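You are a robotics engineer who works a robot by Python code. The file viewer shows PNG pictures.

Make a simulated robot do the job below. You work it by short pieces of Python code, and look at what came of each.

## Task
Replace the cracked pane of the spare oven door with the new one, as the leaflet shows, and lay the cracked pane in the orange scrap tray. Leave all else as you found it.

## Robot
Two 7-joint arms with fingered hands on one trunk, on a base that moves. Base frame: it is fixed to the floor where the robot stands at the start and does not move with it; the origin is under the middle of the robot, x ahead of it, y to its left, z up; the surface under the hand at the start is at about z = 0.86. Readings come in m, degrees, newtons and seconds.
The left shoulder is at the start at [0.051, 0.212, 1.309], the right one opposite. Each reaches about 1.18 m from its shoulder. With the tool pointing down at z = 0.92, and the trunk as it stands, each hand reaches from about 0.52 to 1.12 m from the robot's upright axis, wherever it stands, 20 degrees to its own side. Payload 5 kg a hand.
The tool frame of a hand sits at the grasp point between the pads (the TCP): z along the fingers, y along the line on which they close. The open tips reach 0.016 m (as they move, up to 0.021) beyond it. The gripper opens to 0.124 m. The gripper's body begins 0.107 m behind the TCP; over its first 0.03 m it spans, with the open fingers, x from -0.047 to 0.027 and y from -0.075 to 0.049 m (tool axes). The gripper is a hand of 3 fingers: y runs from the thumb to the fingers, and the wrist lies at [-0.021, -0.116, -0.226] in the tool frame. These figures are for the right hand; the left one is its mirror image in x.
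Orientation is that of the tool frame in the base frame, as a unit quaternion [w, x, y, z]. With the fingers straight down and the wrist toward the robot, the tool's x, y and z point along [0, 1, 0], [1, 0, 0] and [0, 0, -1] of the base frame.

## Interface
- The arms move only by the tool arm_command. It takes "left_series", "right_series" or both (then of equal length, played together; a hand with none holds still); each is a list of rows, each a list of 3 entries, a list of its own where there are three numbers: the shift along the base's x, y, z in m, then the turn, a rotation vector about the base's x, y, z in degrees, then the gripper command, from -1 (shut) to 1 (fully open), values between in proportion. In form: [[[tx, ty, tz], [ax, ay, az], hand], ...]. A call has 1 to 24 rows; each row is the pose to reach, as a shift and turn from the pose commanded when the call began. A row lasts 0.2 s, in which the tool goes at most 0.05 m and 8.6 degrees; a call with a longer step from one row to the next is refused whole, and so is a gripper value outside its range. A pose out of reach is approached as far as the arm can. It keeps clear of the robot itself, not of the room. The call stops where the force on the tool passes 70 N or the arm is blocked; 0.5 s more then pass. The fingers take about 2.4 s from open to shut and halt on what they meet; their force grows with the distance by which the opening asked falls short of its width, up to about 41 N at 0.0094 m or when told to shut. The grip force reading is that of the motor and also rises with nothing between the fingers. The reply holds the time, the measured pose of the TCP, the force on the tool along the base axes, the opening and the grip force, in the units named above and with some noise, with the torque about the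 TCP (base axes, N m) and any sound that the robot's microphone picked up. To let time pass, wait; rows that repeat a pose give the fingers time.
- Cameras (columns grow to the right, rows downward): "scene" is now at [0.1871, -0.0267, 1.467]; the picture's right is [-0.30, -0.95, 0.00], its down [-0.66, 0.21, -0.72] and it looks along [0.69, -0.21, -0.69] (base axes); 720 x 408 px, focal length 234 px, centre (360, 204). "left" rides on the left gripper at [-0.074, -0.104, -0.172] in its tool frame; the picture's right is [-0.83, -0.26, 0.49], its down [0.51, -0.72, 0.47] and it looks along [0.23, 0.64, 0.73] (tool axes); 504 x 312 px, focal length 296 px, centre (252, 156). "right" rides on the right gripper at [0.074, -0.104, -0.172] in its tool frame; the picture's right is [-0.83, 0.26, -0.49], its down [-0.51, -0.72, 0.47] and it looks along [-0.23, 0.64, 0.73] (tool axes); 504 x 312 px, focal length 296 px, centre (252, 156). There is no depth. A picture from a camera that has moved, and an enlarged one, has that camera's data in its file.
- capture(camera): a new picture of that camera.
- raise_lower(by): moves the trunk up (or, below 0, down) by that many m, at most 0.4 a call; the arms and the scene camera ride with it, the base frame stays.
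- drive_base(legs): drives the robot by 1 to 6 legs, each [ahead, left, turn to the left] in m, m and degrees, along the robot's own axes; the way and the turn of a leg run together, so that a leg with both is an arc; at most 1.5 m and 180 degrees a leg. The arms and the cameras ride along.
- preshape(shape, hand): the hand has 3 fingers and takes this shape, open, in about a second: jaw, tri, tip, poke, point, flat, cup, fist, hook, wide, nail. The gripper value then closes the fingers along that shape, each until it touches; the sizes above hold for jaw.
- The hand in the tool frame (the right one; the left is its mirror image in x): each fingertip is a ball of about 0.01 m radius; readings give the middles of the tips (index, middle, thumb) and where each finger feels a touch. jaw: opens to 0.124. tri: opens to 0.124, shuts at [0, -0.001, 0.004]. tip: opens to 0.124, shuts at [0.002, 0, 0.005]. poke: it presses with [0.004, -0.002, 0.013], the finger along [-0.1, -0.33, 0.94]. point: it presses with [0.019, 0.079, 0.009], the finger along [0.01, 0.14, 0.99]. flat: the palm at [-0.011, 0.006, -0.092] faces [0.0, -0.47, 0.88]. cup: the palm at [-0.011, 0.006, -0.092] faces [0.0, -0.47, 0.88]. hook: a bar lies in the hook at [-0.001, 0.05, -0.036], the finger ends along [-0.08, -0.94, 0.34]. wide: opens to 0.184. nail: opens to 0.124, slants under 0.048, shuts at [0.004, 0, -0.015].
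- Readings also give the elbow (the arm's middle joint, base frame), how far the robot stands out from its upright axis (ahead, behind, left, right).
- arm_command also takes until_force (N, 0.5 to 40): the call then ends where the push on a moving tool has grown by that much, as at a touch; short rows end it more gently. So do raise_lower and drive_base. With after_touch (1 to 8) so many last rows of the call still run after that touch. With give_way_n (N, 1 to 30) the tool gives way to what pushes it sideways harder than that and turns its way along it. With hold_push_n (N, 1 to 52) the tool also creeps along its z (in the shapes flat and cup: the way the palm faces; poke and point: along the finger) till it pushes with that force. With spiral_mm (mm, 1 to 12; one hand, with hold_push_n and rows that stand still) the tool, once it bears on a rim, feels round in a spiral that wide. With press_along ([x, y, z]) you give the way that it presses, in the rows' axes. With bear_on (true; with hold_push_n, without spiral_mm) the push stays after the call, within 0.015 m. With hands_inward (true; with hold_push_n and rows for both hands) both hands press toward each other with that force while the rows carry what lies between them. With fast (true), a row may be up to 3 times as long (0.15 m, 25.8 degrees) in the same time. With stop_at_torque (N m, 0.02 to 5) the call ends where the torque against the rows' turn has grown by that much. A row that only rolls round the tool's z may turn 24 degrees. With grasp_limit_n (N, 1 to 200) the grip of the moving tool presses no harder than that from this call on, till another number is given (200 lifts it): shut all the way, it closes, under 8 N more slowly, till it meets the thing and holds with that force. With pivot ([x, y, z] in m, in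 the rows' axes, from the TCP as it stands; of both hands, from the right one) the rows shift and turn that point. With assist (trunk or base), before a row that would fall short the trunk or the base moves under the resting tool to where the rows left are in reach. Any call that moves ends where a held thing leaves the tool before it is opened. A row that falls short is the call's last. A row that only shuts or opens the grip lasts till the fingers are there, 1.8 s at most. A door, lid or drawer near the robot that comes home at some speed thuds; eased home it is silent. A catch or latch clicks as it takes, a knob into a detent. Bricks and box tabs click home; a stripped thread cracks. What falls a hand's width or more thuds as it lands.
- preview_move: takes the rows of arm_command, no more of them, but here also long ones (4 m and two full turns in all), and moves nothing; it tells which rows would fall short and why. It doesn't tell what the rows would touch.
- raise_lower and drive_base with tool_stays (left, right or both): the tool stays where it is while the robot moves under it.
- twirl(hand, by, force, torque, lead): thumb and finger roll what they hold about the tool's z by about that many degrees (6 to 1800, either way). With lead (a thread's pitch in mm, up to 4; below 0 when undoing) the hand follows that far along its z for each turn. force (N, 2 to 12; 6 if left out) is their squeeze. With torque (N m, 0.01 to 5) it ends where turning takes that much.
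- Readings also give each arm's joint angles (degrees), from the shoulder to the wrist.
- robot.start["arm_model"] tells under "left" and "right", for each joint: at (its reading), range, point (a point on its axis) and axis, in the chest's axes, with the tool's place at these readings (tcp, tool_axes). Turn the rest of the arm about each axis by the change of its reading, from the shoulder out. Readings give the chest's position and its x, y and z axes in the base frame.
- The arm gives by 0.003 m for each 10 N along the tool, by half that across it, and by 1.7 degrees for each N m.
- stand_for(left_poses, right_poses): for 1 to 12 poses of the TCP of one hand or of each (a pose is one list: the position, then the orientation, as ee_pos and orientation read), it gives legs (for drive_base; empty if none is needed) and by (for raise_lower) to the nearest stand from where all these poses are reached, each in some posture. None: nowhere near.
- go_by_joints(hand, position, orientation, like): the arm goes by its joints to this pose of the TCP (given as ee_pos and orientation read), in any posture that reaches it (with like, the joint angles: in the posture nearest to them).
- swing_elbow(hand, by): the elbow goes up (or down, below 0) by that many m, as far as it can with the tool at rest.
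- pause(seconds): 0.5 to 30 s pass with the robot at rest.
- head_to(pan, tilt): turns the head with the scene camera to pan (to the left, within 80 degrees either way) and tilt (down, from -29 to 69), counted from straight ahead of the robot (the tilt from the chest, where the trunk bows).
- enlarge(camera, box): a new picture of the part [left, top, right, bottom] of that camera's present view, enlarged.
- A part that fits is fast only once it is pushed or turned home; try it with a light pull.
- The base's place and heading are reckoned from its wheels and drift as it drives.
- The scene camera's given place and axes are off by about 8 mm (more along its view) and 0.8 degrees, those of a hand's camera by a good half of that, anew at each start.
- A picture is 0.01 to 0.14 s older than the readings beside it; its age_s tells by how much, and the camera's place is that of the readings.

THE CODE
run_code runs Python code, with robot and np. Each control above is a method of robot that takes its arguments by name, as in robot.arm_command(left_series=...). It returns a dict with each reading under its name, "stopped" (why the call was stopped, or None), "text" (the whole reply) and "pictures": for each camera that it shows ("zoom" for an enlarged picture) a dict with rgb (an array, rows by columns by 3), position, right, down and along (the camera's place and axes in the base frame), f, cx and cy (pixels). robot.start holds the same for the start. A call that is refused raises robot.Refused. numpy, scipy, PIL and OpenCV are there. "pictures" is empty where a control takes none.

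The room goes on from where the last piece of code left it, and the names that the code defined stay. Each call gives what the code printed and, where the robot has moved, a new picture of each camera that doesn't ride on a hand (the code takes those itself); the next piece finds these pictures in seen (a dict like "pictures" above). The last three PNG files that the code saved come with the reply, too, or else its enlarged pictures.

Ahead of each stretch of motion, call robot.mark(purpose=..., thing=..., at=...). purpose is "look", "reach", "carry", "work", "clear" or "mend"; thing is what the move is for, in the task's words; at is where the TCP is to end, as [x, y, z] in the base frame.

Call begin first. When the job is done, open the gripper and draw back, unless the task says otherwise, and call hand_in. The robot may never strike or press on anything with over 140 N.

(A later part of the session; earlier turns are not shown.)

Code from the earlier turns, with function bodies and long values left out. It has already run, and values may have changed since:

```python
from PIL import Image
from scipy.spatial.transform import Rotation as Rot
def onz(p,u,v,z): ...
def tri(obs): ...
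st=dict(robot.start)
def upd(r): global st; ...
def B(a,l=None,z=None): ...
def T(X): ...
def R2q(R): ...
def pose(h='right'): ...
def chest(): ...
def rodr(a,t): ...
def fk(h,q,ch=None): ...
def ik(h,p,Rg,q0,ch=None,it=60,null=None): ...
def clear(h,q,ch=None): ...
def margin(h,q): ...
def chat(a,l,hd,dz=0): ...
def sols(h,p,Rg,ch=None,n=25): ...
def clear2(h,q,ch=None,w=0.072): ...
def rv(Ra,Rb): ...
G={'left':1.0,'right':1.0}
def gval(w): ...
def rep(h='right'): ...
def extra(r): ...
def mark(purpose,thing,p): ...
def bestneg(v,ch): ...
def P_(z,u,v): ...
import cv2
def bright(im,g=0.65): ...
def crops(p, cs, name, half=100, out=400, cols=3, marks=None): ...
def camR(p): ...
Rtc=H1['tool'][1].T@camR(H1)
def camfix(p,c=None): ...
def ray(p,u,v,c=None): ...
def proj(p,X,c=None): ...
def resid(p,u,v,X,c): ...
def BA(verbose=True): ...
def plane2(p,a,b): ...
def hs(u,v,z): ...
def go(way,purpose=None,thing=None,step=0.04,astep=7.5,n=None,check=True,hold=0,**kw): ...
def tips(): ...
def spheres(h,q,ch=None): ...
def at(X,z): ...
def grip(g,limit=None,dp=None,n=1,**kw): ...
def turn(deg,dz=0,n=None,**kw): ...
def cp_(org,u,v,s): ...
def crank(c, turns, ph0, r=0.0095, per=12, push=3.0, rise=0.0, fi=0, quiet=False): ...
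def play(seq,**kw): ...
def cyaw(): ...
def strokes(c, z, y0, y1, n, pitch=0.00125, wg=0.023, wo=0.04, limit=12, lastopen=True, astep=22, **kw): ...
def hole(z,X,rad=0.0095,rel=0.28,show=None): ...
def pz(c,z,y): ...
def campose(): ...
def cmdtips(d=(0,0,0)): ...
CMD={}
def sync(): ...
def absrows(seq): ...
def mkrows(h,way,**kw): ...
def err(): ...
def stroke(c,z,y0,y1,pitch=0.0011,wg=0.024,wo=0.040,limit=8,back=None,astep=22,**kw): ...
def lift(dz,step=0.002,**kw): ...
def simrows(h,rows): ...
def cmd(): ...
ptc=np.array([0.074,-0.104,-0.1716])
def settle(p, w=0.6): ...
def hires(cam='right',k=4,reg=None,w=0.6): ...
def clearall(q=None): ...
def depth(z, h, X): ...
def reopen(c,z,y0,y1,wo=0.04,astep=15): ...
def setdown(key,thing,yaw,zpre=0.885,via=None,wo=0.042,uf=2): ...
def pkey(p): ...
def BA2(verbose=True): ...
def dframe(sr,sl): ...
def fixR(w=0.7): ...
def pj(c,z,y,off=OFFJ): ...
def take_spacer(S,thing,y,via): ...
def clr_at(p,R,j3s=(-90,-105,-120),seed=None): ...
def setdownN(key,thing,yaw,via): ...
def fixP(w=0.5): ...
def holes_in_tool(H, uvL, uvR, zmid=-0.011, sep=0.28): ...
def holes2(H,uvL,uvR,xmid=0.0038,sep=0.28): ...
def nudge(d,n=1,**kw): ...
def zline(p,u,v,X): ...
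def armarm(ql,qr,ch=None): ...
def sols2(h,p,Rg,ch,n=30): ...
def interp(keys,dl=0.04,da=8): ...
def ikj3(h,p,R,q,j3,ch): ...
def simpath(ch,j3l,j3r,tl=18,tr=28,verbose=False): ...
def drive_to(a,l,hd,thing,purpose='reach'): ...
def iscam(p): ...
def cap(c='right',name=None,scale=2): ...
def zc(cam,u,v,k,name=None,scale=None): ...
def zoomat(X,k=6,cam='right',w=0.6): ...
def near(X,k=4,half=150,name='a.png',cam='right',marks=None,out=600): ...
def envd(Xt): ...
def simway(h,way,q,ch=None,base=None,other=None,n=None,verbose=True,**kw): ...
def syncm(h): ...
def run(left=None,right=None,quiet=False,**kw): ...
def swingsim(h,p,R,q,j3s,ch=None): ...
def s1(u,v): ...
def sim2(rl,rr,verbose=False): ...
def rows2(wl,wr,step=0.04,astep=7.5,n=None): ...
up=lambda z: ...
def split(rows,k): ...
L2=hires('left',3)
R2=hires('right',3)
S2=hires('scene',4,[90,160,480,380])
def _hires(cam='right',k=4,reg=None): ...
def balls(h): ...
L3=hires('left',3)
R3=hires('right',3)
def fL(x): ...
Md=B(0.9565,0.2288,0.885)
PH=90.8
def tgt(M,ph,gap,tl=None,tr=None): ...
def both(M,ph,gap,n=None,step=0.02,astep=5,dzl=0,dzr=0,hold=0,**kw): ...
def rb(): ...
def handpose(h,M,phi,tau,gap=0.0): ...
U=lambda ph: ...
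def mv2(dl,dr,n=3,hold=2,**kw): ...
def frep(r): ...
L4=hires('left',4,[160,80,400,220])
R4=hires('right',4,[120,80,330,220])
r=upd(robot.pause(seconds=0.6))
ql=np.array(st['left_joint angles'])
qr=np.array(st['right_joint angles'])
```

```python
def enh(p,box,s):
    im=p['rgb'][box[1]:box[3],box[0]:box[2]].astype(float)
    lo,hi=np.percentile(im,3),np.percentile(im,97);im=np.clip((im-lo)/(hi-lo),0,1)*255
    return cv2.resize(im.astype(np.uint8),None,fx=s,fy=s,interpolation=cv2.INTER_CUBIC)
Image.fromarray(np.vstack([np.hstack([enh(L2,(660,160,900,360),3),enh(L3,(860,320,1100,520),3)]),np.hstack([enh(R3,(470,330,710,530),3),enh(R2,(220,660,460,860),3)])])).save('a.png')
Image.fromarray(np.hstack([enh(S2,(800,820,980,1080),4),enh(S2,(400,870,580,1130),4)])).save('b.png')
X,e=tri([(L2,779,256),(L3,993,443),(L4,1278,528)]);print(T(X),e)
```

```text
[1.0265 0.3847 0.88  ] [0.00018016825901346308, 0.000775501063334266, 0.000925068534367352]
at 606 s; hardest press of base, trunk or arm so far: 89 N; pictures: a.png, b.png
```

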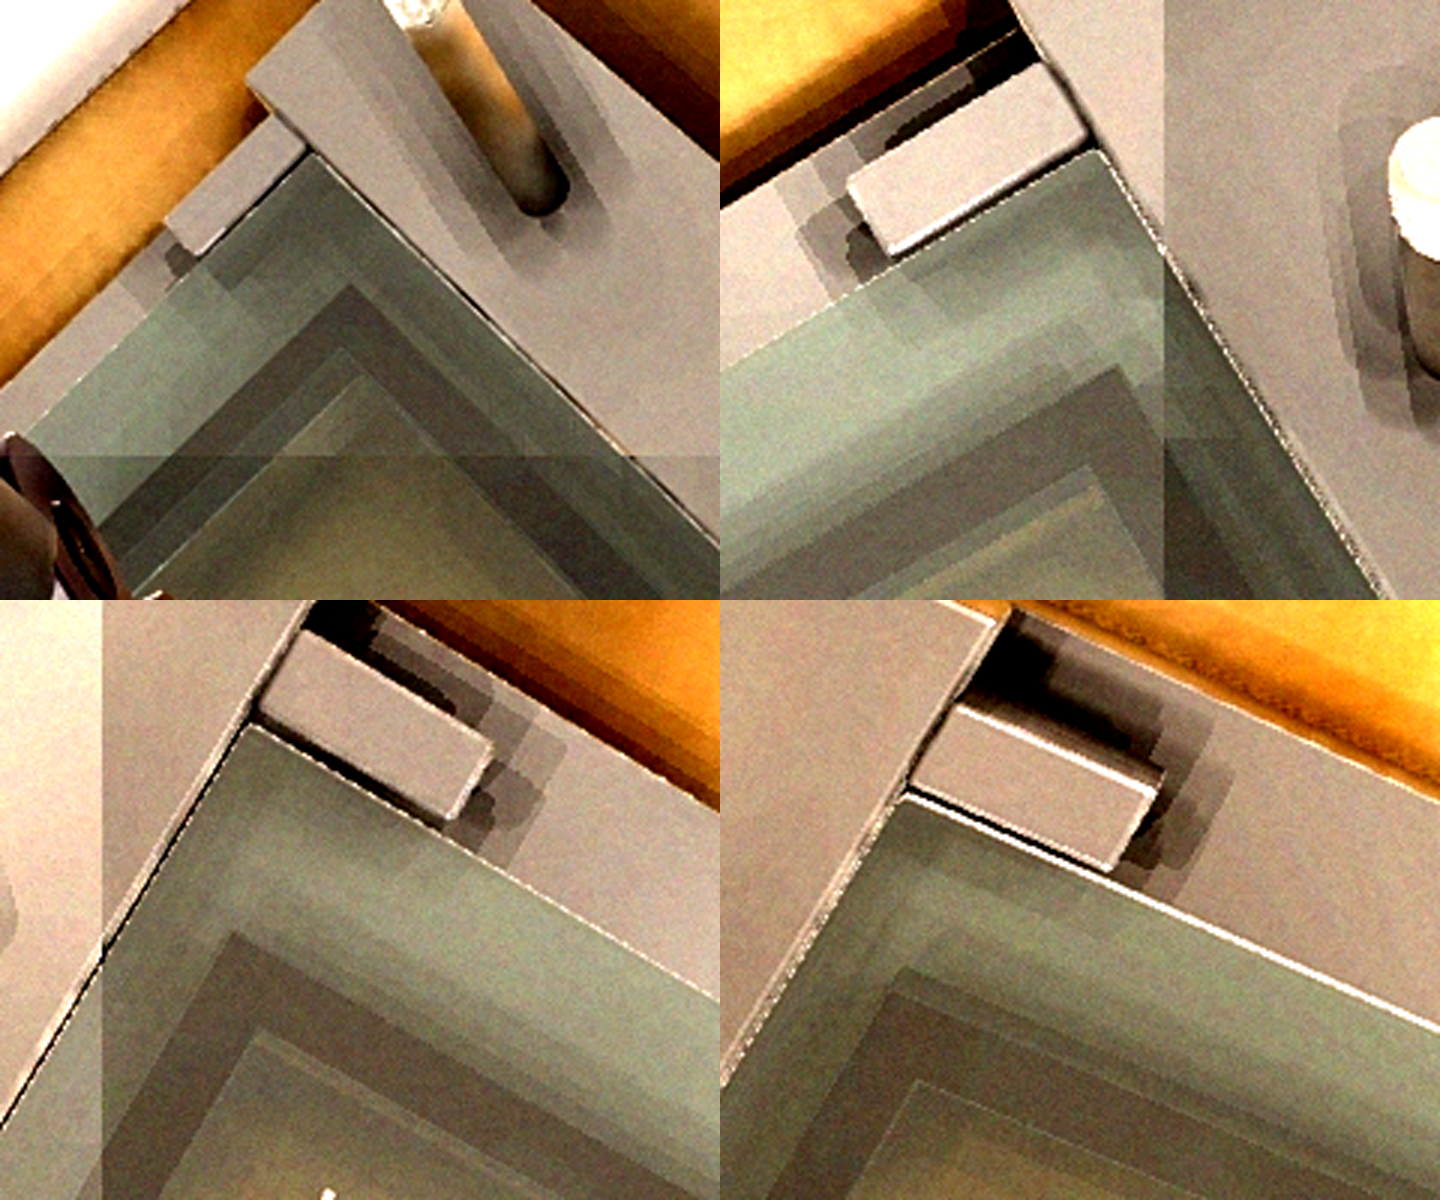

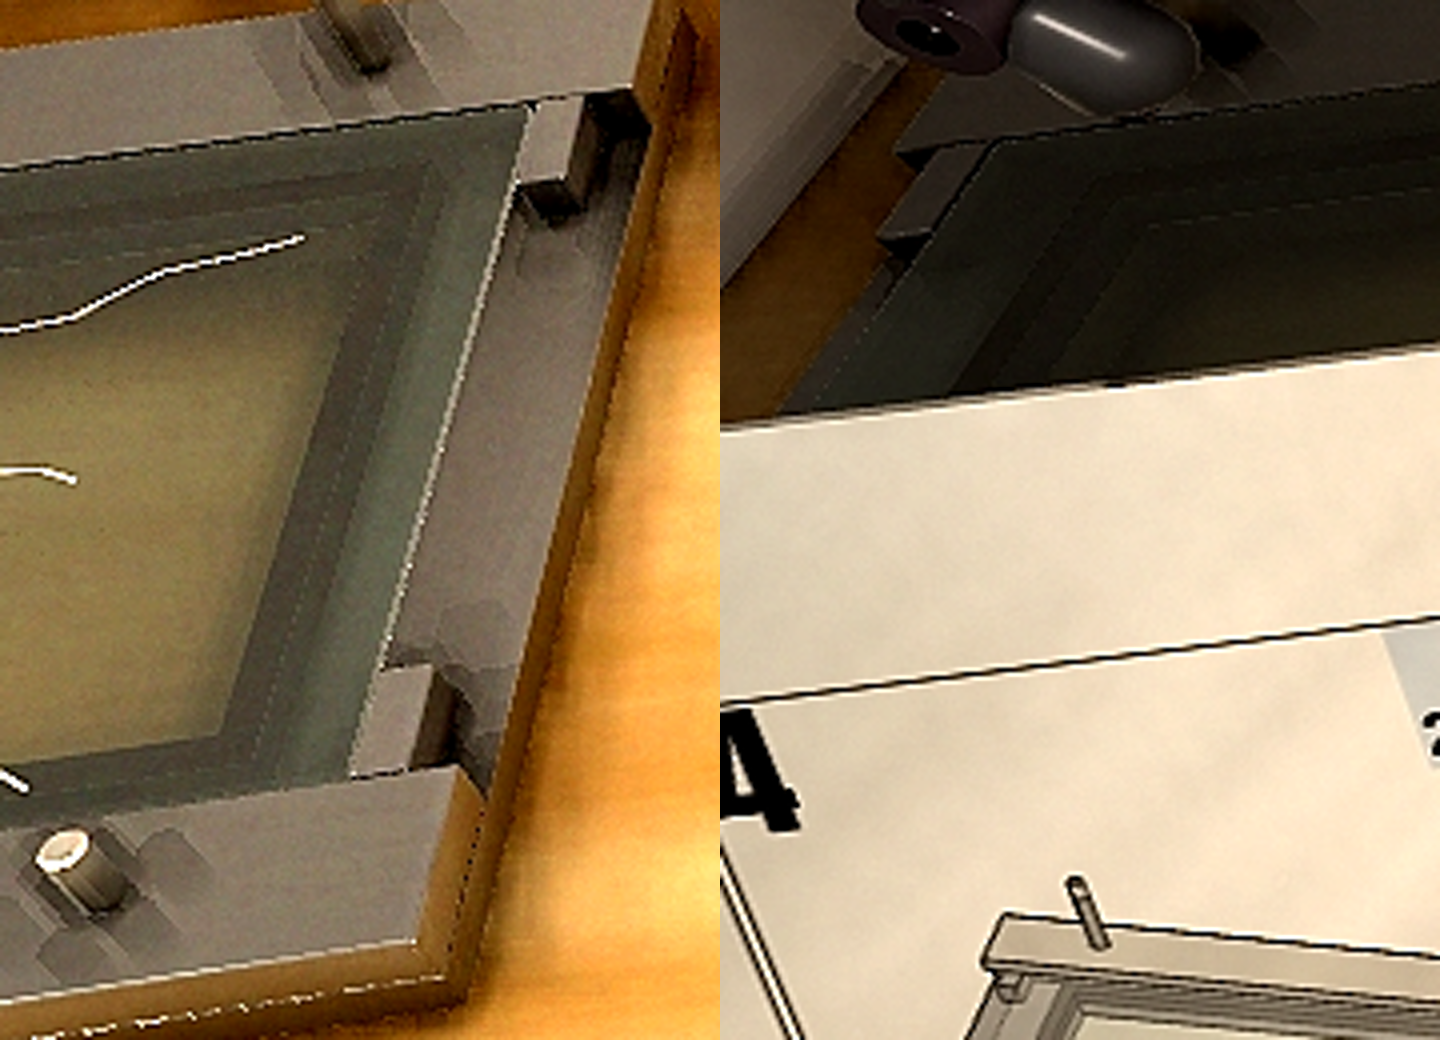

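```python
def hp(h,M,ph,tau,gap,dz=0): 
    p,R=handpose(h,M+up(dz),ph,tau,gap);return (p,R,1.0)
def absr(h,seq):
    p0,R0=CMD[h];return [[[float(x) for x in p-p0],[float(x) for x in rv(R0,R)],float(g)] for p,R,g in seq]
M0=B(0.9565,0.2292,0.8835)
sl=[hp('left',M0,PH,20,-0.008,0.007),hp('left',M0,PH,18,-0.002,0.012),hp('left',M0,PH,14,0.004,0.012),hp('left',M0,PH,11,0.004,0.008)]
sr=[hp('right',M0,PH,30,-0.008,0.007),hp('right',M0,PH,29,-0.002,0.012),hp('right',M0,PH,27,0.004,0.012),hp('right',M0,PH,25,0.004,0.008)]
rl,rr=absr('left',sl),absr('right',sr);print(sim2(rl,rr))
print(robot.preview_move(left_series=rl,right_series=rr)['text'])
mark('mend','cracked pane',sr[-1][0])
r=run(left=rl,right=rr,quiet=True);frep(r)
r=upd(robot.swing_elbow(hand='left',by=0.05));rep('left');extra(r);print(T(st['left_elbow']))
```

```text
[(0.024, 'fore', 'leaf'), (0.051, 'cam', 'wall'), (0.055, 'wrist', 'wrist'), 26, 11, 0.0]
every row is in reach
left fingertips at the last pose, as now bent (base frame): [[1.018, 0.249, 0.893], [0.996, 0.261, 0.892], [0.99, 0.119, 0.923]]
right fingertips at the last pose, as now bent (base frame): [[0.966, -0.114, 0.892], [0.942, -0.109, 0.892], [0.984, 0.016, 0.954]]
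left F [ 0.4  0.5 -0.6] M [-0.02 -0.02  0.02] [[0.9655, 0.4171, 0.8929], [0.9418, 0.4162, 0.8913]] tips [[-0.0089, 0.071, 0.0036], [0.0148, 0.0706, 0.0052]] touch None gf 0.1 (0.024, 'fore', 'leaf')
right F [ 0.1 -0.8 -0.4] M [-0.03  0.01 -0.01] [[0.971, 0.0432, 0.8903], [0.9474, 0.0423, 0.8901]] tips [[0.0076, 0.0699, 0.0039], [-0.0159, 0.0717, 0.005]] touch None gf 0.0 (0.053, 'cam', 'wall')
left t 611.6 T [0.9561 0.3479 0.9094] yaw 90.55 z [ 0.004 -0.193 -0.981] F [-0.6  0.2 -0.5] M [-0.03 -0.02  0.02] w 0.1189 gf 0.1 q [125.2, 44.2, -139.5, 74.7, 85.9, -64.8, 113.9] clr (0.044, 'fore', 'leaf') stop None
[0.5577 0.3047 1.3771]
at 612 s; hardest press of base, trunk or arm so far: 89 N; pictures: scene
```

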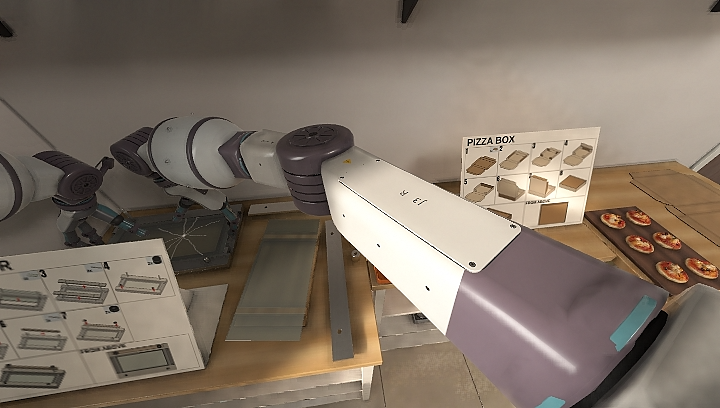

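```python
def campose2(h,n=8):
    m=1 if h=='right' else -1
    Rt_c=Rtc if h=='right' else (Rtc*np.array([[-1],[1],[1]])*np.array([-1,1,1]));pc=ptc*np.array([m,1,1])
    P=[];Rs=[]
    for i in range(n):
        p=cap(h);Rc=camR(p)@Rt_c.T;P.append(np.array(p['position'])-Rc@pc);Rs.append(Rc)
    return np.mean(P,0),Rot.from_matrix(Rs).mean().as_matrix(),np.std(P,0)
for h in('left','right'):
    p,R,s=campose2(h);print(h,'cam-cmd',(T(p-CMD[h][0])*1000).round(1),T(rv(CMD[h][1],R)).round(2),s.round(4),'read-cmd',(T(pose(h)[0]-CMD[h][0])*1000).round(1),T(rv(CMD[h][1],pose(h)[1])).round(2))
L5=hires('left',4,[160,60,440,220]);R5=hires('right',4,[100,60,330,220])
crops(L5,[proj(L5,B(1.036,0.4045,0.884)),proj(L5,B(0.96,0.41,0.884))],'l.png',half=150,out=600,cols=2,marks=[proj(L5,B(1.036,0.4045,0.8843)),proj(L5,B(1.0544,0.370,0.9438))])
crops(R5,[proj(R5,B(1.041,0.055,0.884)),proj(R5,B(0.96,0.05,0.884))],'r.png',half=150,out=600,cols=2,marks=[proj(R5,B(1.041,0.0548,0.8843)),proj(R5,B(1.059,0.0896,0.9438))])
```

```text
left cam-cmd [-4.3  0.8 -1.8] [-0.25  0.16 -0.07] [0. 0. 0.] read-cmd [-2.   0.5 -0.4] [-0.16 -0.14 -0.22]
right cam-cmd [-1.9  1.6 -2.3] [0.18 0.34 0.42] [0. 0. 0.] read-cmd [-1.2  1.3 -2.5] [0.15 0.18 0.3 ]
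l.png origins [(1161, 299), (837, 463)] scale 2.0
r.png origins [(610, 322), (936, 495)] scale 2.0
at 612 s; hardest press of base, trunk or arm so far: 89 N; pictures: l.png, r.png
```

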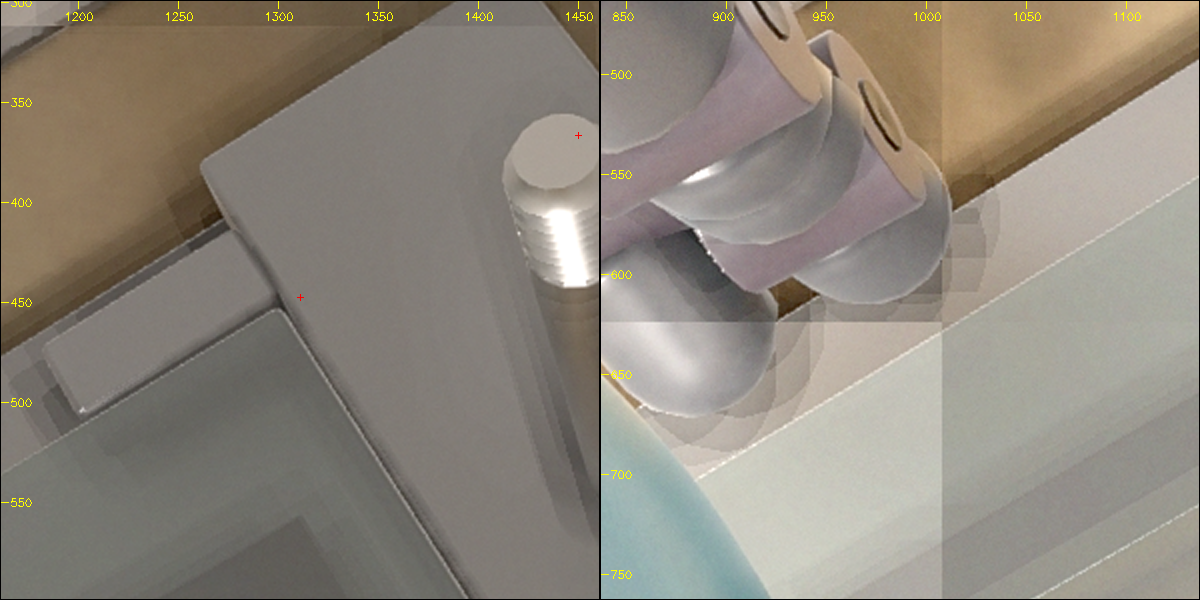

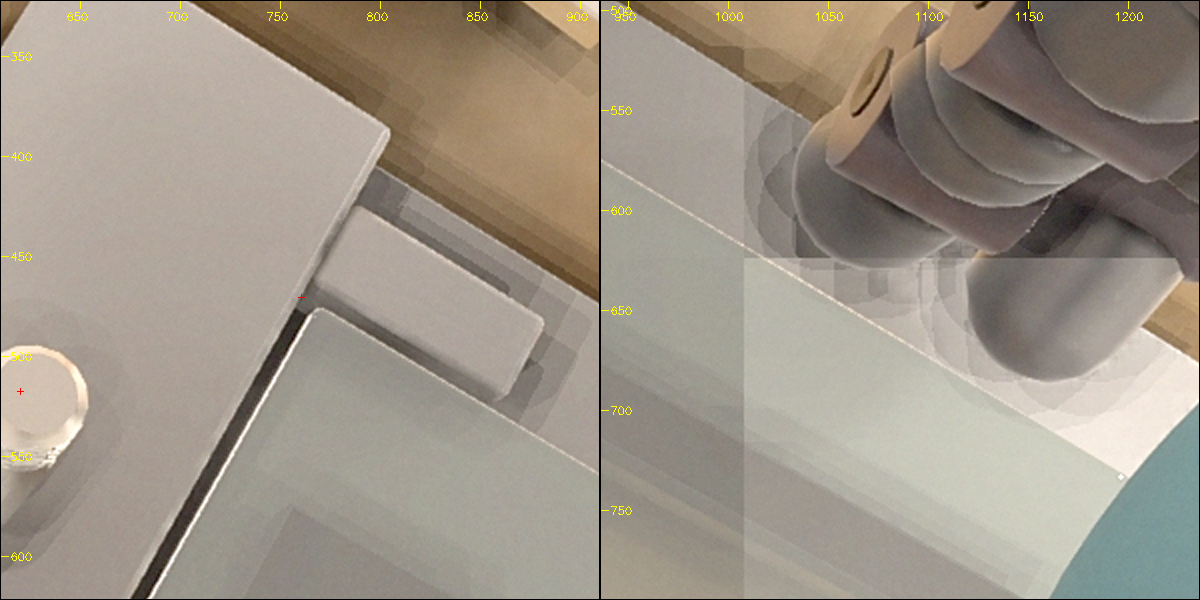

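```python
def resync(h):
    p,R,_=campose2(h,1);p2,R2_=pose(h);CMD[h]=((p+p2)/2,Rot.from_matrix([R,R2_,CMD[h][1]]).mean().as_matrix())
resync('left');resync('right')
M0=B(0.9555,0.2295,0.8835)
sl=[hp('left',M0,PH,11,0.0035,0.003),hp('left',M0,PH,11,0.003,0.0005),hp('left',M0,PH,11,0.003,0)]
sr=[hp('right',M0,PH,25,0.0035,0.003),hp('right',M0,PH,25,0.003,0.0005),hp('right',M0,PH,25,0.003,0)]
mark('reach','cracked pane',sr[-1][0])
r=run(left=absr('left',sl+sl[-1:]),right=absr('right',sr+sr[-1:]),quiet=True);frep(r)
u=U(PH)
prof=[(-0.003,-0.0005,0,0),(-0.008,0.0,0,1),(-0.008,0.007,0,5),(-0.008,0.013,0.001,9),(-0.008,0.014,0.012,13),(-0.008,0.014,0.038,17),(-0.008,0.012,0.059,21),(-0.008,0.006,0.064,23)]
sl=[hp('left',M0-u*s,PH,11+t,g,z) for g,z,s,t in prof];sr=[hp('right',M0-u*s,PH,25+t*0.9,g,z) for g,z,s,t in prof]
rl,rr=absr('left',sl),absr('right',sr);print(sim2(rl,rr,True))
print(robot.preview_move(left_series=rl,right_series=rr)['text'])
```

```text
left F [ 0.5 -0.1 -0.2] M [ 0.03 -0.02 -0.01] [[0.9699, 0.415, 0.8857], [0.9457, 0.4155, 0.8849]] tips [[-0.0089, 0.071, 0.0036], [0.0153, 0.0719, 0.0042]] touch None gf 0.0 (0.036, 'fore', 'leaf')
right F [ 0.4 -0.   0.6] M [0.06 0.03 0.01] [[0.971, 0.0429, 0.8865], [0.9474, 0.042, 0.8863]] tips [[0.0076, 0.0699, 0.0039], [-0.0159, 0.0717, 0.005]] touch None gf 0.0 (0.052, 'cam', 'wall')
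((0.035, 'fore', 'leaf'), (0.053, 'cam', 'wall'), (0.042, 'wrist', 'wrist'), 13, 9, 0.0, [122.0, 45.0, -134.0, 75.0, 82.0, -67.0, 115.0], [100.0, -14.0, -93.0, 42.0, -97.0, 95.0, -24.0])
((0.048, 'hand', 'lwall'), (0.051, 'cam', 'wall'), (0.112, 'wrist', 'wrist'), 16, 16, 0.0, [123.0, 48.0, -131.0, 73.0, 91.0, -67.0, 106.0], [101.0, -7.0, -90.0, 52.0, -96.0, 90.0, -21.0])
((0.055, 'fore', 'leaf'), (0.046, 'cam', 'wall'), (0.228, 'wrist', 'wrist'), 21, 31, 0.0, [121.0, 50.0, -126.0, 73.0, 101.0, -68.0, 101.0], [98.0, 8.0, -86.0, 72.0, -96.0, 83.0, -18.0])
((0.051, 'fore', 'leaf'), (0.046, 'cam', 'wall'), (0.247, 'wrist', 'wrist'), 22, 33, 0.0, [120.0, 50.0, -125.0, 72.0, 102.0, -67.0, 99.0], [97.0, 10.0, -86.0, 73.0, -96.0, 81.0, -18.0])
[(0.035, 'fore', 'leaf'), (0.046, 'cam', 'wall'), (0.041, 'wrist', 'wrist'), 13, 9, 0.0]
every row is in reach
left fingertips at the last pose, as now bent (base frame): [[1.01, 0.182, 0.893], [0.987, 0.186, 0.891], [0.985, 0.066, 0.975]]
right fingertips at the last pose, as now bent (base frame): [[0.957, -0.165, 0.892], [0.934, -0.161, 0.893], [0.972, -0.067, 0.996]]
at 613 s; hardest press of base, trunk or arm so far: 89 N; pictures: scene
```

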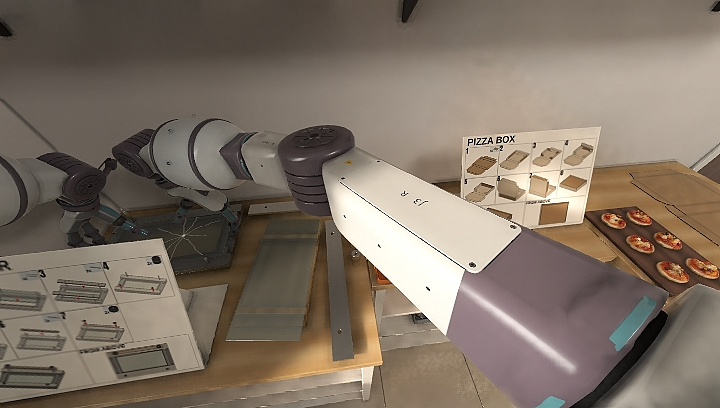

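```python
import re,ast
def cmdpose(h,n=8):
    acc=[]
    for k in range(n):
        d=np.ones(3)*(k+0.5-n/2)*0.001/n
        t=robot.preview_move(**{h+'_series':[[[float(x) for x in d],[0,0,0],G[h]]]})['text']
        acc.append(np.array(ast.literal_eval(re.search(h+r' fingertips at the last pose[^\[]*(\[\[.*?\]\])',t).group(1)))-d)
    W=np.mean(acc,0);F=np.array(st[h+'_fingertips'])
    R=Rot.align_vectors(W-W.mean(0),F-F.mean(0))[0].as_matrix();return W.mean(0)-R@F.mean(0),R,W
for h in('left','right'):
    p,R,W=cmdpose(h);print(h,'true-CMD',(T(p-CMD[h][0])*1000).round(1),T(rv(CMD[h][1],R)).round(2),'read-true',(T(pose(h)[0]-p)*1000).round(1),T(rv(R,pose(h)[1])).round(2),'cam-true',(T(campose2(h,1)[0]-p)*1000).round(1),T(W[0]).round(4),T(W[1]).round(4))
print(st['chest position'],st['trunk travel left (down, up)'])
```

```text
left true-CMD [ 2.9 -1.1  2.1] [-0.22 -1.15  0.54] read-true [ 1.6  0.3 -0.9] [ 0.06  1.01 -0.76] cam-true [-1.9 -0.1 -0.9] [0.9671 0.4144 0.8868] [0.9441 0.4149 0.8855]
right true-CMD [ 1.5 -1.4  2.5] [ 0.04  0.3  -0.33] read-true [-0.3  0.5  0.1] [ 0.   -0.23  0.6 ] cam-true [-2.1  1.6  0.5] [0.9708 0.0413 0.8859] [0.9467 0.0423 0.8865]
[0.2272, -0.3163, 1.3165] [-0.494, 0.07]
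at 613 s; hardest press of base, trunk or arm so far: 89 N; pictures: scene
```

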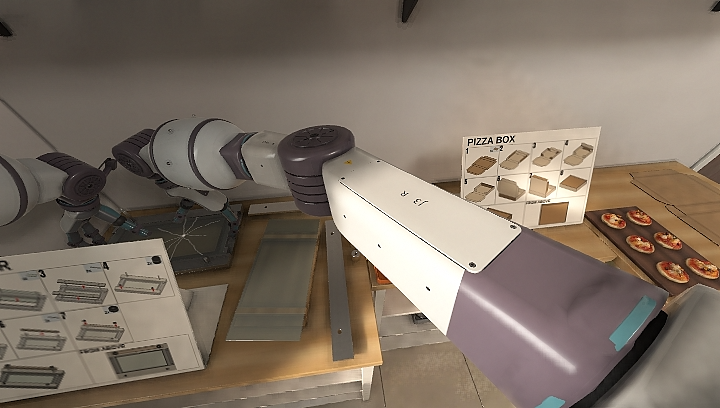

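```python
def resync(h,keep=True):
    p,R,W=cmdpose(h);Rs=[pose(h)[1],campose2(h,1)[1]]+([CMD[h][1]]*2 if keep else [])
    R=Rot.from_matrix(Rs).mean().as_matrix();F=np.array(st[h+'_fingertips'])
    CMD[h]=(W[:2].mean(0)-R@F[:2].mean(0),R)
def syncm(h):
    p,R,W=cmdpose(h,4);F=np.array(st[h+'_fingertips']);CMD[h]=(W.mean(0)-R@F.mean(0),R) if False else CMD[h]
    resync(h,keep=False)
resync('left');resync('right')
sl=[hp('left',M0,PH,11,0.003,z) for z in(0.001,0.0,-0.0007,-0.0007)];sr=[hp('right',M0,PH,25,0.003,z) for z in(0.001,0.0,-0.0007,-0.0007)]
r=run(left=absr('left',sl),right=absr('right',sr),quiet=True);frep(r)
```

```text
left F [ 0.2 -0.6  1.5] M [ 0.13  0.04 -0.01] [[0.9655, 0.4161, 0.8851], [0.9416, 0.4156, 0.8829]] tips [[-0.0089, 0.071, 0.0036], [0.015, 0.0714, 0.0058]] touch [None, [0.0114, 0.0753, 0.0159], None] gf 0.1 (0.026, 'fore', 'leaf')
right F [-1.1  0.1  0.3] M [0.01 0.   0.04] [[0.9682, 0.0445, 0.884], [0.9451, 0.0441, 0.8846]] tips [[0.0076, 0.0699, 0.0039], [-0.0155, 0.0711, 0.0044]] touch None gf 0.0 (0.052, 'cam', 'wall')
at 615 s; hardest press of base, trunk or arm so far: 89 N; pictures: scene
```

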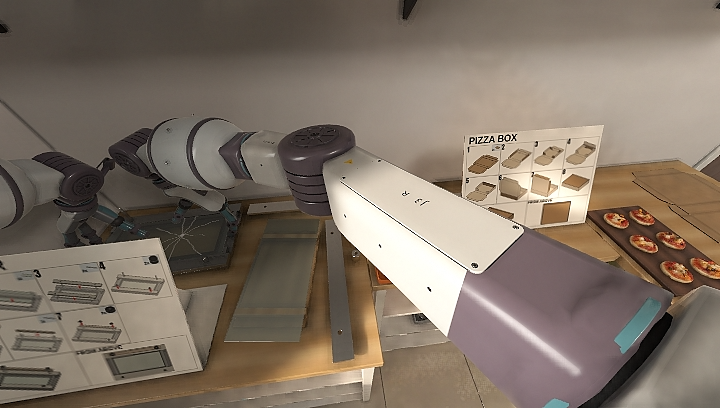

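```python
prof=[(-0.002,-0.002,-0.002,0,0),(-0.007,-0.0028,-0.0025,0,1),(-0.008,0.005,0.005,0,5),(-0.008,0.012,0.012,0.001,9),(-0.008,0.014,0.014,0.012,13),(-0.008,0.014,0.014,0.038,17),(-0.008,0.012,0.013,0.059,21),(-0.008,0.004,0.008,0.064,23),(-0.003,-0.001,0.004,0.064,23)]
sl=[hp('left',M0-u*s,PH,11+t,g,zl) for g,zl,zr,s,t in prof];sr=[hp('right',M0-u*s,PH,25+t*0.9,g,zr) for g,zl,zr,s,t in prof]
rl,rr=absr('left',sl),absr('right',sr);print(sim2(rl,rr))
mark('carry','cracked pane',sr[-1][0])
r=run(left=rl,right=rr,quiet=True);frep(r);print(st['clock'])
L6=hires('left',3);R6=hires('right',3)
Image.fromarray(bright(L6['rgb'])).save('l.png');Image.fromarray(bright(R6['rgb'])).save('r.png')
```

```text
[(0.026, 'fore', 'leaf'), (0.045, 'cam', 'wall'), (0.043, 'wrist', 'wrist'), 19, 10, 0.0]
left F [-2.2 -4.2 18.5] M [0.83 0.24 0.07] [[0.9677, 0.3458, 0.8937], [0.9442, 0.343, 0.8931]] tips [[-0.0091, 0.0698, 0.0035], [0.0145, 0.0682, 0.0053]] touch [[-0.0142, 0.0805, 0.01], [0.0099, 0.0712, 0.0162], None] gf 0.0 (0.042, 'fore', 'leaf')
right F [0.4 1.  0.1] M [-0.    0.02  0.01] [[0.9708, -0.0132, 0.8882], [0.9464, -0.0153, 0.8876]] tips [[0.0079, 0.0687, 0.0052], [-0.0164, 0.0718, 0.0054]] touch None gf 0.1 (0.046, 'cam', 'wall')
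617.7
at 618 s; hardest press of base, trunk or arm so far: 89 N; pictures: scene, l.png, r.png
```

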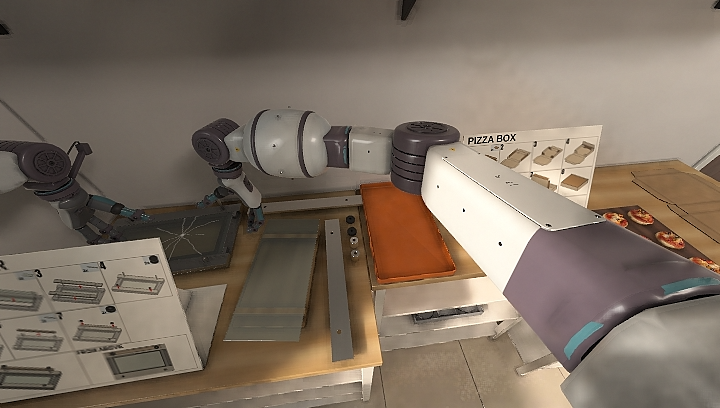

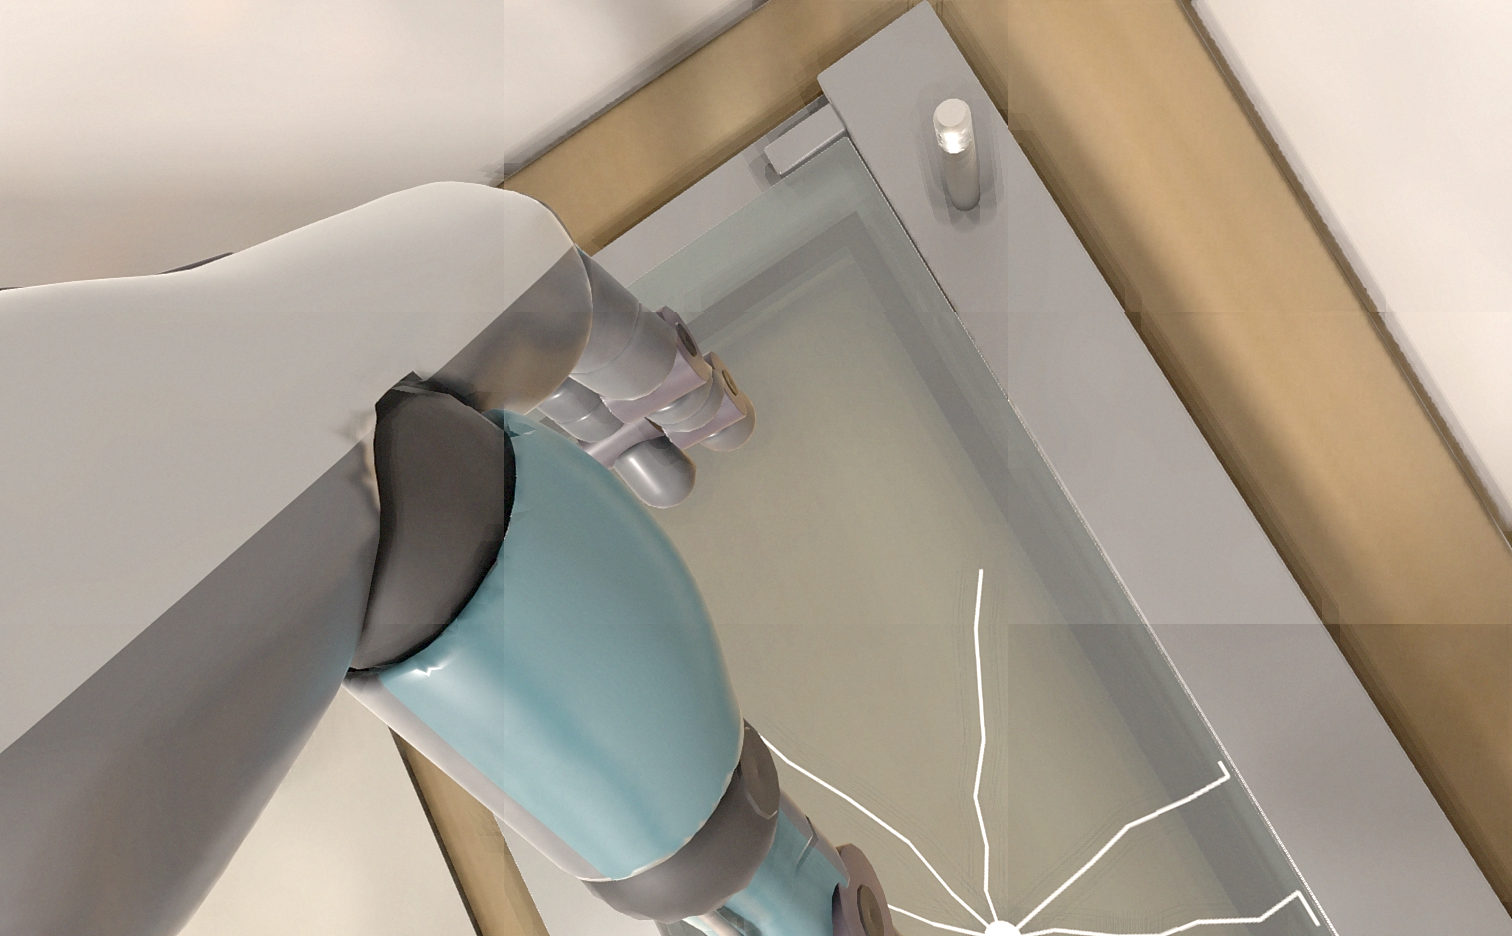

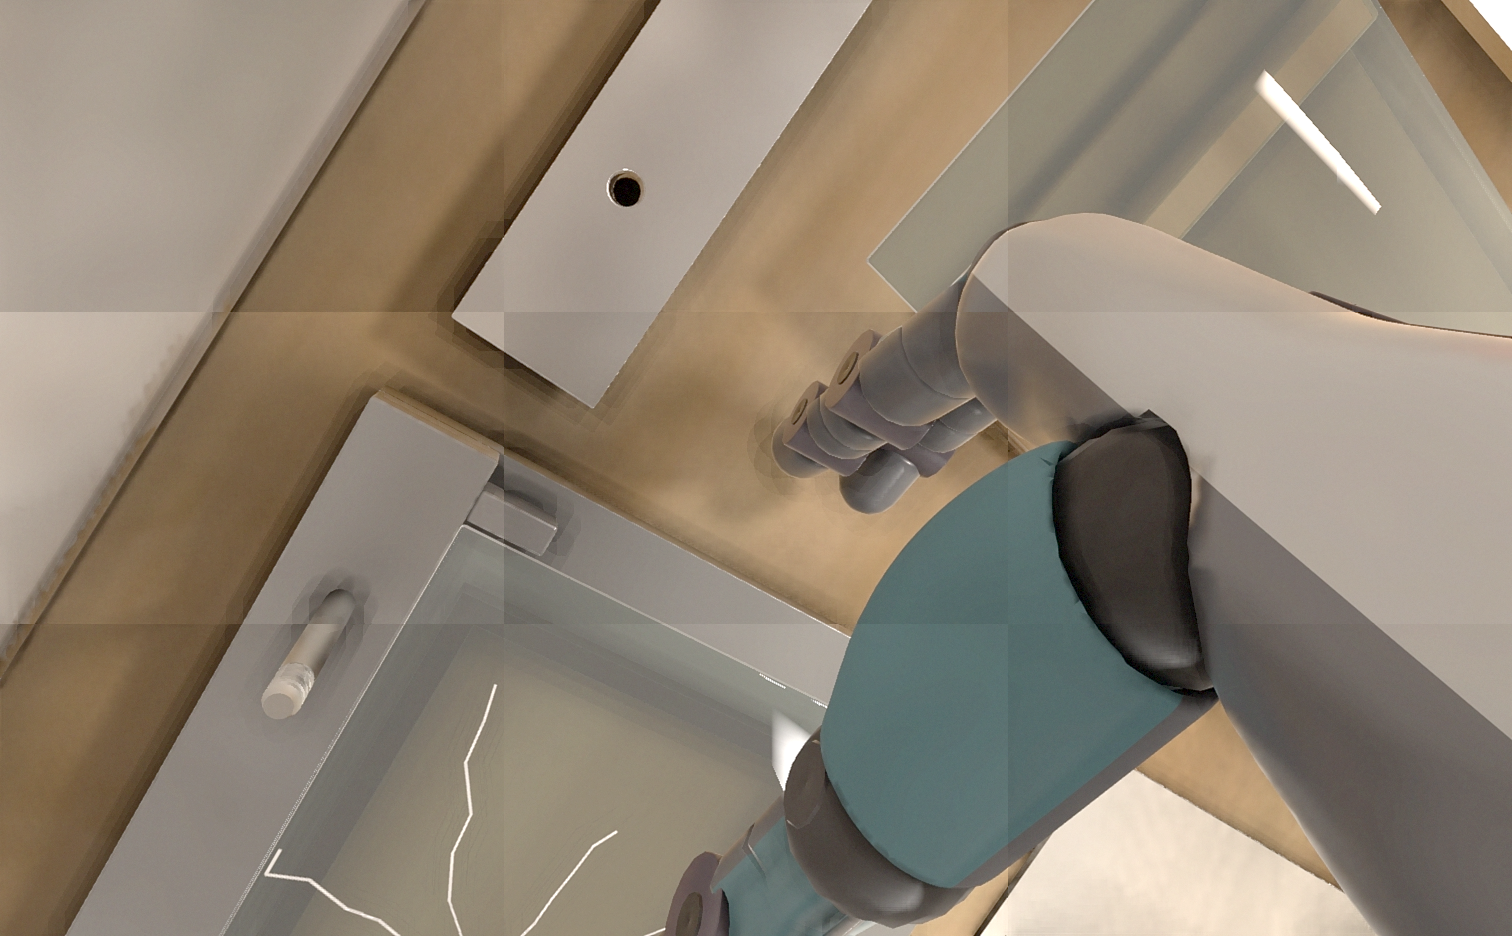

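```python
sl=[hp('left',M0-u*0.064,PH,34,-0.003,z) for z in(0.008,0.016,0.02)]
mark('mend','cracked pane',sl[-1][0])
r=run(left=absr('left',sl),quiet=True);frep(r)
```

```text
left F [ 0.4  0.3 -0.8] M [ 0.02 -0.03  0.  ] [[0.9665, 0.3473, 0.906], [0.9417, 0.3507, 0.9032]] tips [[-0.0091, 0.071, 0.0038], [0.0157, 0.0758, 0.0041]] touch None gf 0.0 (0.047, 'fore', 'leaf')
right F [ 0.8 -0.2  0. ] M [0.02 0.   0.02] [[0.9718, -0.0107, 0.889], [0.9474, -0.0128, 0.8884]] tips [[0.0079, 0.0687, 0.0052], [-0.0164, 0.0718, 0.0054]] touch None gf 0.0 (0.045, 'cam', 'wall')
at 619 s; hardest press of base, trunk or arm so far: 89 N; pictures: scene
```

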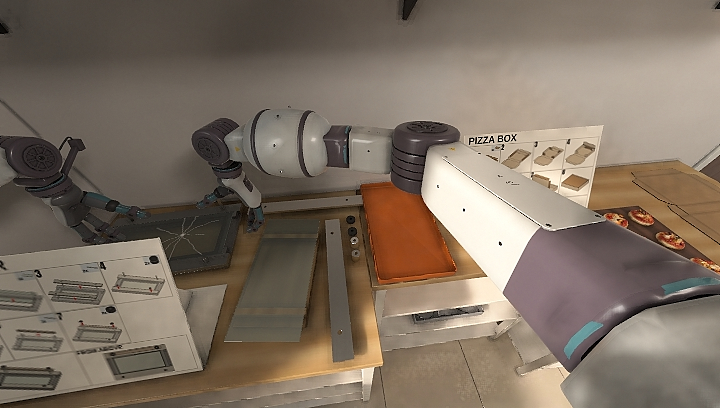

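```python
print('FR',T(onz(R6,463,526,0.8843)).round(4),'SR',T(onz(R6,279,702,0.9438)).round(4),'FL',T(onz(L6,848,138,0.8843)).round(4),'SL',T(onz(L6,952,112,0.9438)).round(4))
TL,TR=28,50
sl=[hp('left',M0-u*s,PH,t,0.003,z) for s,t,z in((0.052,33,0.021),(0.03,31,0.021),(0.008,29,0.019),(0,TL,0.012),(0,TL,0.004),(0,TL,0.0),(0,TL,-0.001),(0,TL,-0.001),(0,TL,-0.001))]
sr=[hp('right',M0-u*s,PH,t,0.003,z) for s,t,z in((0.052,47,0.007),(0.03,48,0.008),(0.008,49,0.008),(0,TR,0.006),(0,TR,0.002),(0,TR,-0.001),(0,TR,-0.002),(0,TR,-0.002),(0,TR,-0.002))]
rl,rr=absr('left',sl),absr('right',sr);print(sim2(rl,rr))
mark('mend','cracked pane',sr[-1][0])
r=run(left=rl,right=rr,quiet=True);frep(r)
```

```text
FR [1.0417 0.0545 0.8843] SR [1.0594 0.0884 0.9438] FL [1.035  0.4057 0.8843] SL [1.0546 0.3717 0.9438]
[(0.02, 'hand', 'lwall'), (0.045, 'cam', 'wall'), (0.26, 'wrist', 'wrist'), 31, 29, 0.0]
left F [-0.2  0.4  0.9] M [ 0.02 -0.01  0.  ] [[0.9652, 0.4155, 0.8846], [0.9401, 0.4149, 0.8836]] tips [[-0.0091, 0.071, 0.0038], [0.016, 0.0713, 0.0048]] touch None gf 0.1 (0.021, 'hand', 'lwall')
right F [-0.3 -0.2  1.3] M [-0.1  0.   0. ] [[0.9736, 0.0451, 0.8837], [0.9481, 0.0442, 0.8828]] tips [[0.009, 0.0693, 0.0042], [-0.0164, 0.0718, 0.0054]] touch [[0.0143, 0.0785, 0.0113], None, None] gf 0.1 (0.045, 'cam', 'wall')
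at 622 s; hardest press of base, trunk or arm so far: 89 N; pictures: scene
```

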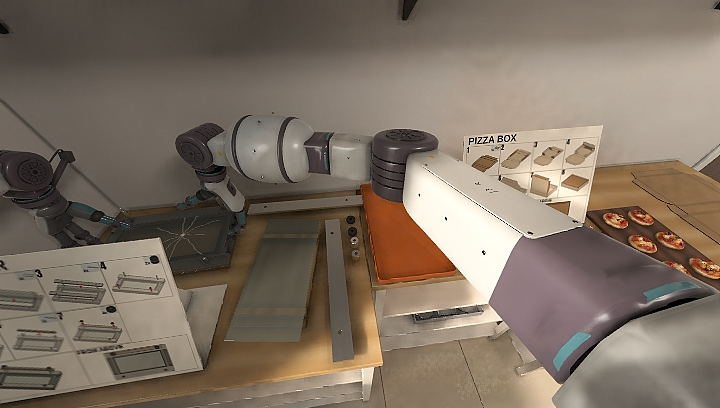

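```python
def step2(prof,hold=1,**kw):
    sl=[hp('left',M0-u*s,PH,TL,g,zl) for g,zl,zr,s in prof];sr=[hp('right',M0-u*s,PH,TR,g,zr) for g,zl,zr,s in prof]
    r=run(left=absr('left',sl+sl[-1:]*hold),right=absr('right',sr+sr[-1:]*hold),quiet=True,**kw);frep2(r);return r
def frep2(r):
    for h in('left','right'):
        p,R=pose(h);o=[]
        for f,t in zip(st[h+'_fingertips'][:2],(r.get(h+'_touch') or [None]*3)[:2]):
            b=T(p+R@np.array(f));o.append((b[1:].round(4).tolist(),None if t is None else (T(R@(np.array(t)-f))*1000).round(1).tolist()))
        print(st['clock'],h,'F',T(r[h+'_force']).round(1),'M',T(r[h+'_wrist_torque']).round(2),o,r['stopped'] or '',r.get('heard',''))
mark('work','cracked pane',hp('right',M0,PH,TR,-0.018,0.003)[0])
r=step2([(-0.001,-0.002,-0.003,0),(-0.005,-0.0035,-0.004,0),(-0.009,-0.005,-0.005,0)],hold=0)
zb=[np.mean([T(x)[2] for x in balls(h)[:2]]) for h in('left','right')]
if max(zb)<0.8855:
    r=step2([(-0.014,-0.007,-0.0065,0),(-0.018,-0.008,-0.0075,0)],hold=0)
    zb=[np.mean([T(x)[2] for x in balls(h)[:2]]) for h in('left','right')]
    if max(zb)<0.886:
        r=step2([(-0.018,-0.003,-0.003,0),(-0.018,0.002,0.003,0)],hold=0)
        r=upd(robot.pause(seconds=0.5));frep2(r)
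```

```text
623.0 left F [0.6 8.8 6.6] M [ 0.75  0.05 -0.09] [([0.4107, 0.885], [0.4, -6.9, 0.3]), ([0.4106, 0.8836], [1.5, -4.5, -6.5])]  
623.0 right F [-0.8 -9.8 11.7] M [-1.17 -0.05  0.03] [([0.046, 0.882], [5.0, -1.7, -8.9]), ([0.0458, 0.8825], [-0.7, 7.3, -0.5])]  
624.0 left F [ 0.8 22.5  7.3] M [ 1.25  0.02 -0.17] [([0.4113, 0.8845], [0.6, -8.1, -0.9]), ([0.4128, 0.8829], [0.9, -6.1, -4.6])]  
624.0 right F [ -0.7 -23.7  13.5] M [-1.93  0.1   0.12] [([0.0474, 0.8822], [2.6, 2.2, -4.7]), ([0.0472, 0.8829], [-0.9, 6.0, -0.5])]  
624.9 left F [-0.4 15.5  5.2] M [ 1.09  0.11 -0.22] [([0.3835, 0.8986], None), ([0.4055, 0.8928], [1.7, -0.9, -10.1])]  
624.9 right F [ -2.6 -22.   -2.5] M [-1.16  0.09  0.13] [([0.0463, 0.8865], [-0.5, 7.8, -1.6]), ([0.0471, 0.8856], [-0.3, 7.0, -0.6])]  
625.5 left F [-0.7 15.3  5. ] M [ 1.06  0.14 -0.16] [([0.4033, 0.8944], None), ([0.4067, 0.8929], [0.5, -1.6, -9.9])]  
625.5 right F [ -2.9 -25.8  -2.6] M [-1.38  0.09  0.19] [([0.049, 0.8869], [0.0, 5.7, -1.6]), ([0.0463, 0.886], [0.6, 8.1, -0.1])]
at 626 s; hardest press of base, trunk or arm so far: 89 N; pictures: scene
```

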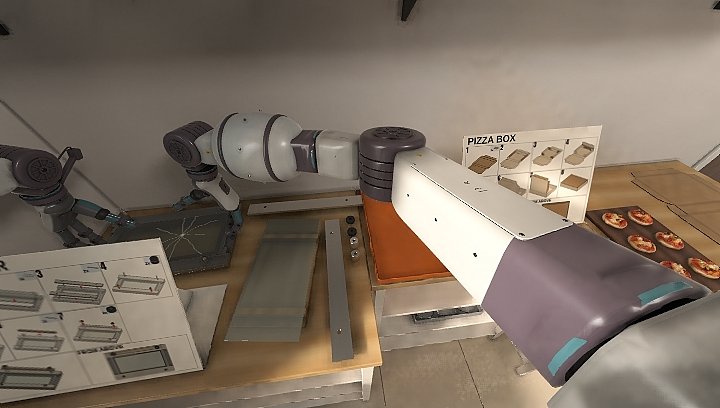

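```python
r=upd(robot.pause(seconds=0.5));frep2(r)
```

```text
628.1 left F [-1.3 18.7  3.4] M [ 1.12  0.14 -0.14] [([0.4046, 0.8919], None), ([0.4051, 0.8914], [2.2, -0.3, -10.0])]  
628.1 right F [ -2.7 -27.5  -2.6] M [-1.49  0.08  0.36] [([0.0471, 0.8863], [0.3, 8.4, -0.3]), ([0.0479, 0.8874], [1.0, 6.9, -0.2])]
at 628 s; hardest press of base, trunk or arm so far: 89 N; pictures: scene
```

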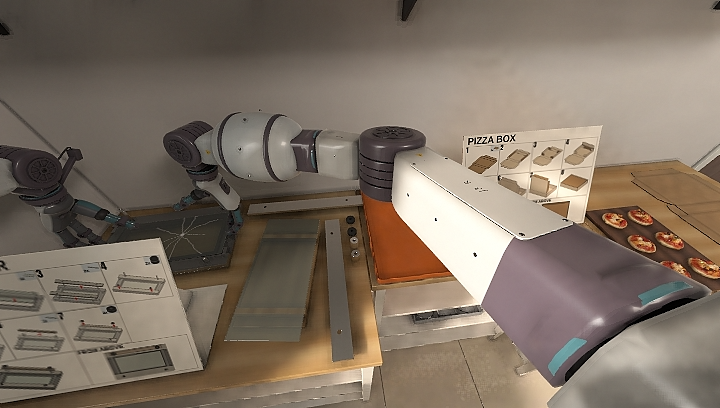

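```python
def step3(prof,hold=0,**kw):
    sl=[hp('left',M0-u*s,PH,tl,gl,zl) for s,gl,zl,tl,gr,zr,tr in prof];sr=[hp('right',M0-u*s,PH,tr,gr,zr) for s,gl,zl,tl,gr,zr,tr in prof]
    r=run(left=absr('left',sl+sl[-1:]*hold),right=absr('right',sr+sr[-1:]*hold),quiet=True,**kw);frep2(r);return r
mark('carry','cracked pane',hp('right',M0-u*0.064,PH,TR,-0.015,0.012)[0])
r=step3([(0,-0.018,0.0015,28,-0.017,0.006,50),(0,-0.018,0.001,28,-0.016,0.009,50),(0,-0.018,0.001,28,-0.0155,0.012,50)])
if T(r['right_force'])[2]<-1.5 and T(r['left_force'])[1]>8:
    r=step3([(0.003,-0.018,0.001,28,-0.0155,0.012,50),(0.008,-0.018,0.001,28,-0.0155,0.012,50),(0.013,-0.018,0.001,28,-0.0155,0.012,50)])
```

```text
629.4 left F [ 1.5 20.6  4.1] M [ 1.18  0.09 -0.27] [([0.4054, 0.8912], None), ([0.4047, 0.891], [3.7, -1.6, -11.2])]  
629.4 right F [ -1.3 -25.6  -1.4] M [-1.33  0.04  0.4 ] [([0.0463, 0.8948], [-1.0, 8.1, -0.6]), ([0.0475, 0.8969], [0.3, 6.6, -1.1])]
at 629 s; hardest press of base, trunk or arm so far: 89 N; pictures: scene
```

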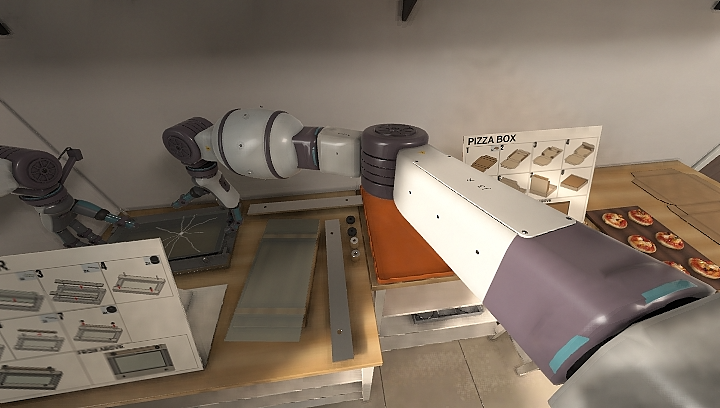

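```python
r=step3([(s,-0.018,0.001,28,-0.0145,0.012,50) for s in(0.003,0.008,0.014)])
if T(r['right_force'])[1]<-8 and T(r['left_force'])[1]>8:
    r=step3([(s,-0.018,0.001,28,-0.0145,0.012,50) for s in(0.018,0.024,0.030,0.036)])
    if T(r['right_force'])[1]<-8 and T(r['left_force'])[1]>8:
        r=step3([(s,-0.018,0.001,28,-0.0145,0.012,50) for s in(0.042,0.05,0.058,0.066,0.071)])
```

```text
632.6 left F [-1.8 22.4  6.9] M [ 1.49  0.17 -0.27] [([0.3943, 0.8928], None), ([0.3949, 0.891], [1.1, -0.3, -9.2])]  
632.6 right F [  1.2 -20.5  -2.4] M [-1.02 -0.05  0.35] [([0.0362, 0.8948], [-0.0, 7.2, 1.0]), ([0.0377, 0.8976], [-0.8, 6.4, -0.8])]  
634.0 left F [-1.4 23.5  9.2] M [ 1.6   0.21 -0.23] [([0.3726, 0.8929], None), ([0.3738, 0.8925], [1.5, -1.7, -11.0])]  
634.0 right F [  1.9 -21.   -1.4] M [-1.08 -0.03  0.23] [([0.015, 0.8971], [-0.6, 7.4, -0.1]), ([0.0141, 0.8983], [-1.2, 7.3, -1.4])]  
635.5 left F [-0.4 23.5  6.1] M [ 1.55  0.13 -0.27] [([0.3376, 0.8923], None), ([0.3371, 0.8917], [2.2, -1.6, -10.7])]  
635.5 right F [  1.3 -21.3  -1.8] M [-1.08 -0.    0.13] [([-0.0193, 0.8973], [-0.5, 5.2, -0.9]), ([-0.0209, 0.896], [0.4, 6.8, 0.1])]
at 636 s; hardest press of base, trunk or arm so far: 89 N; pictures: scene
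```

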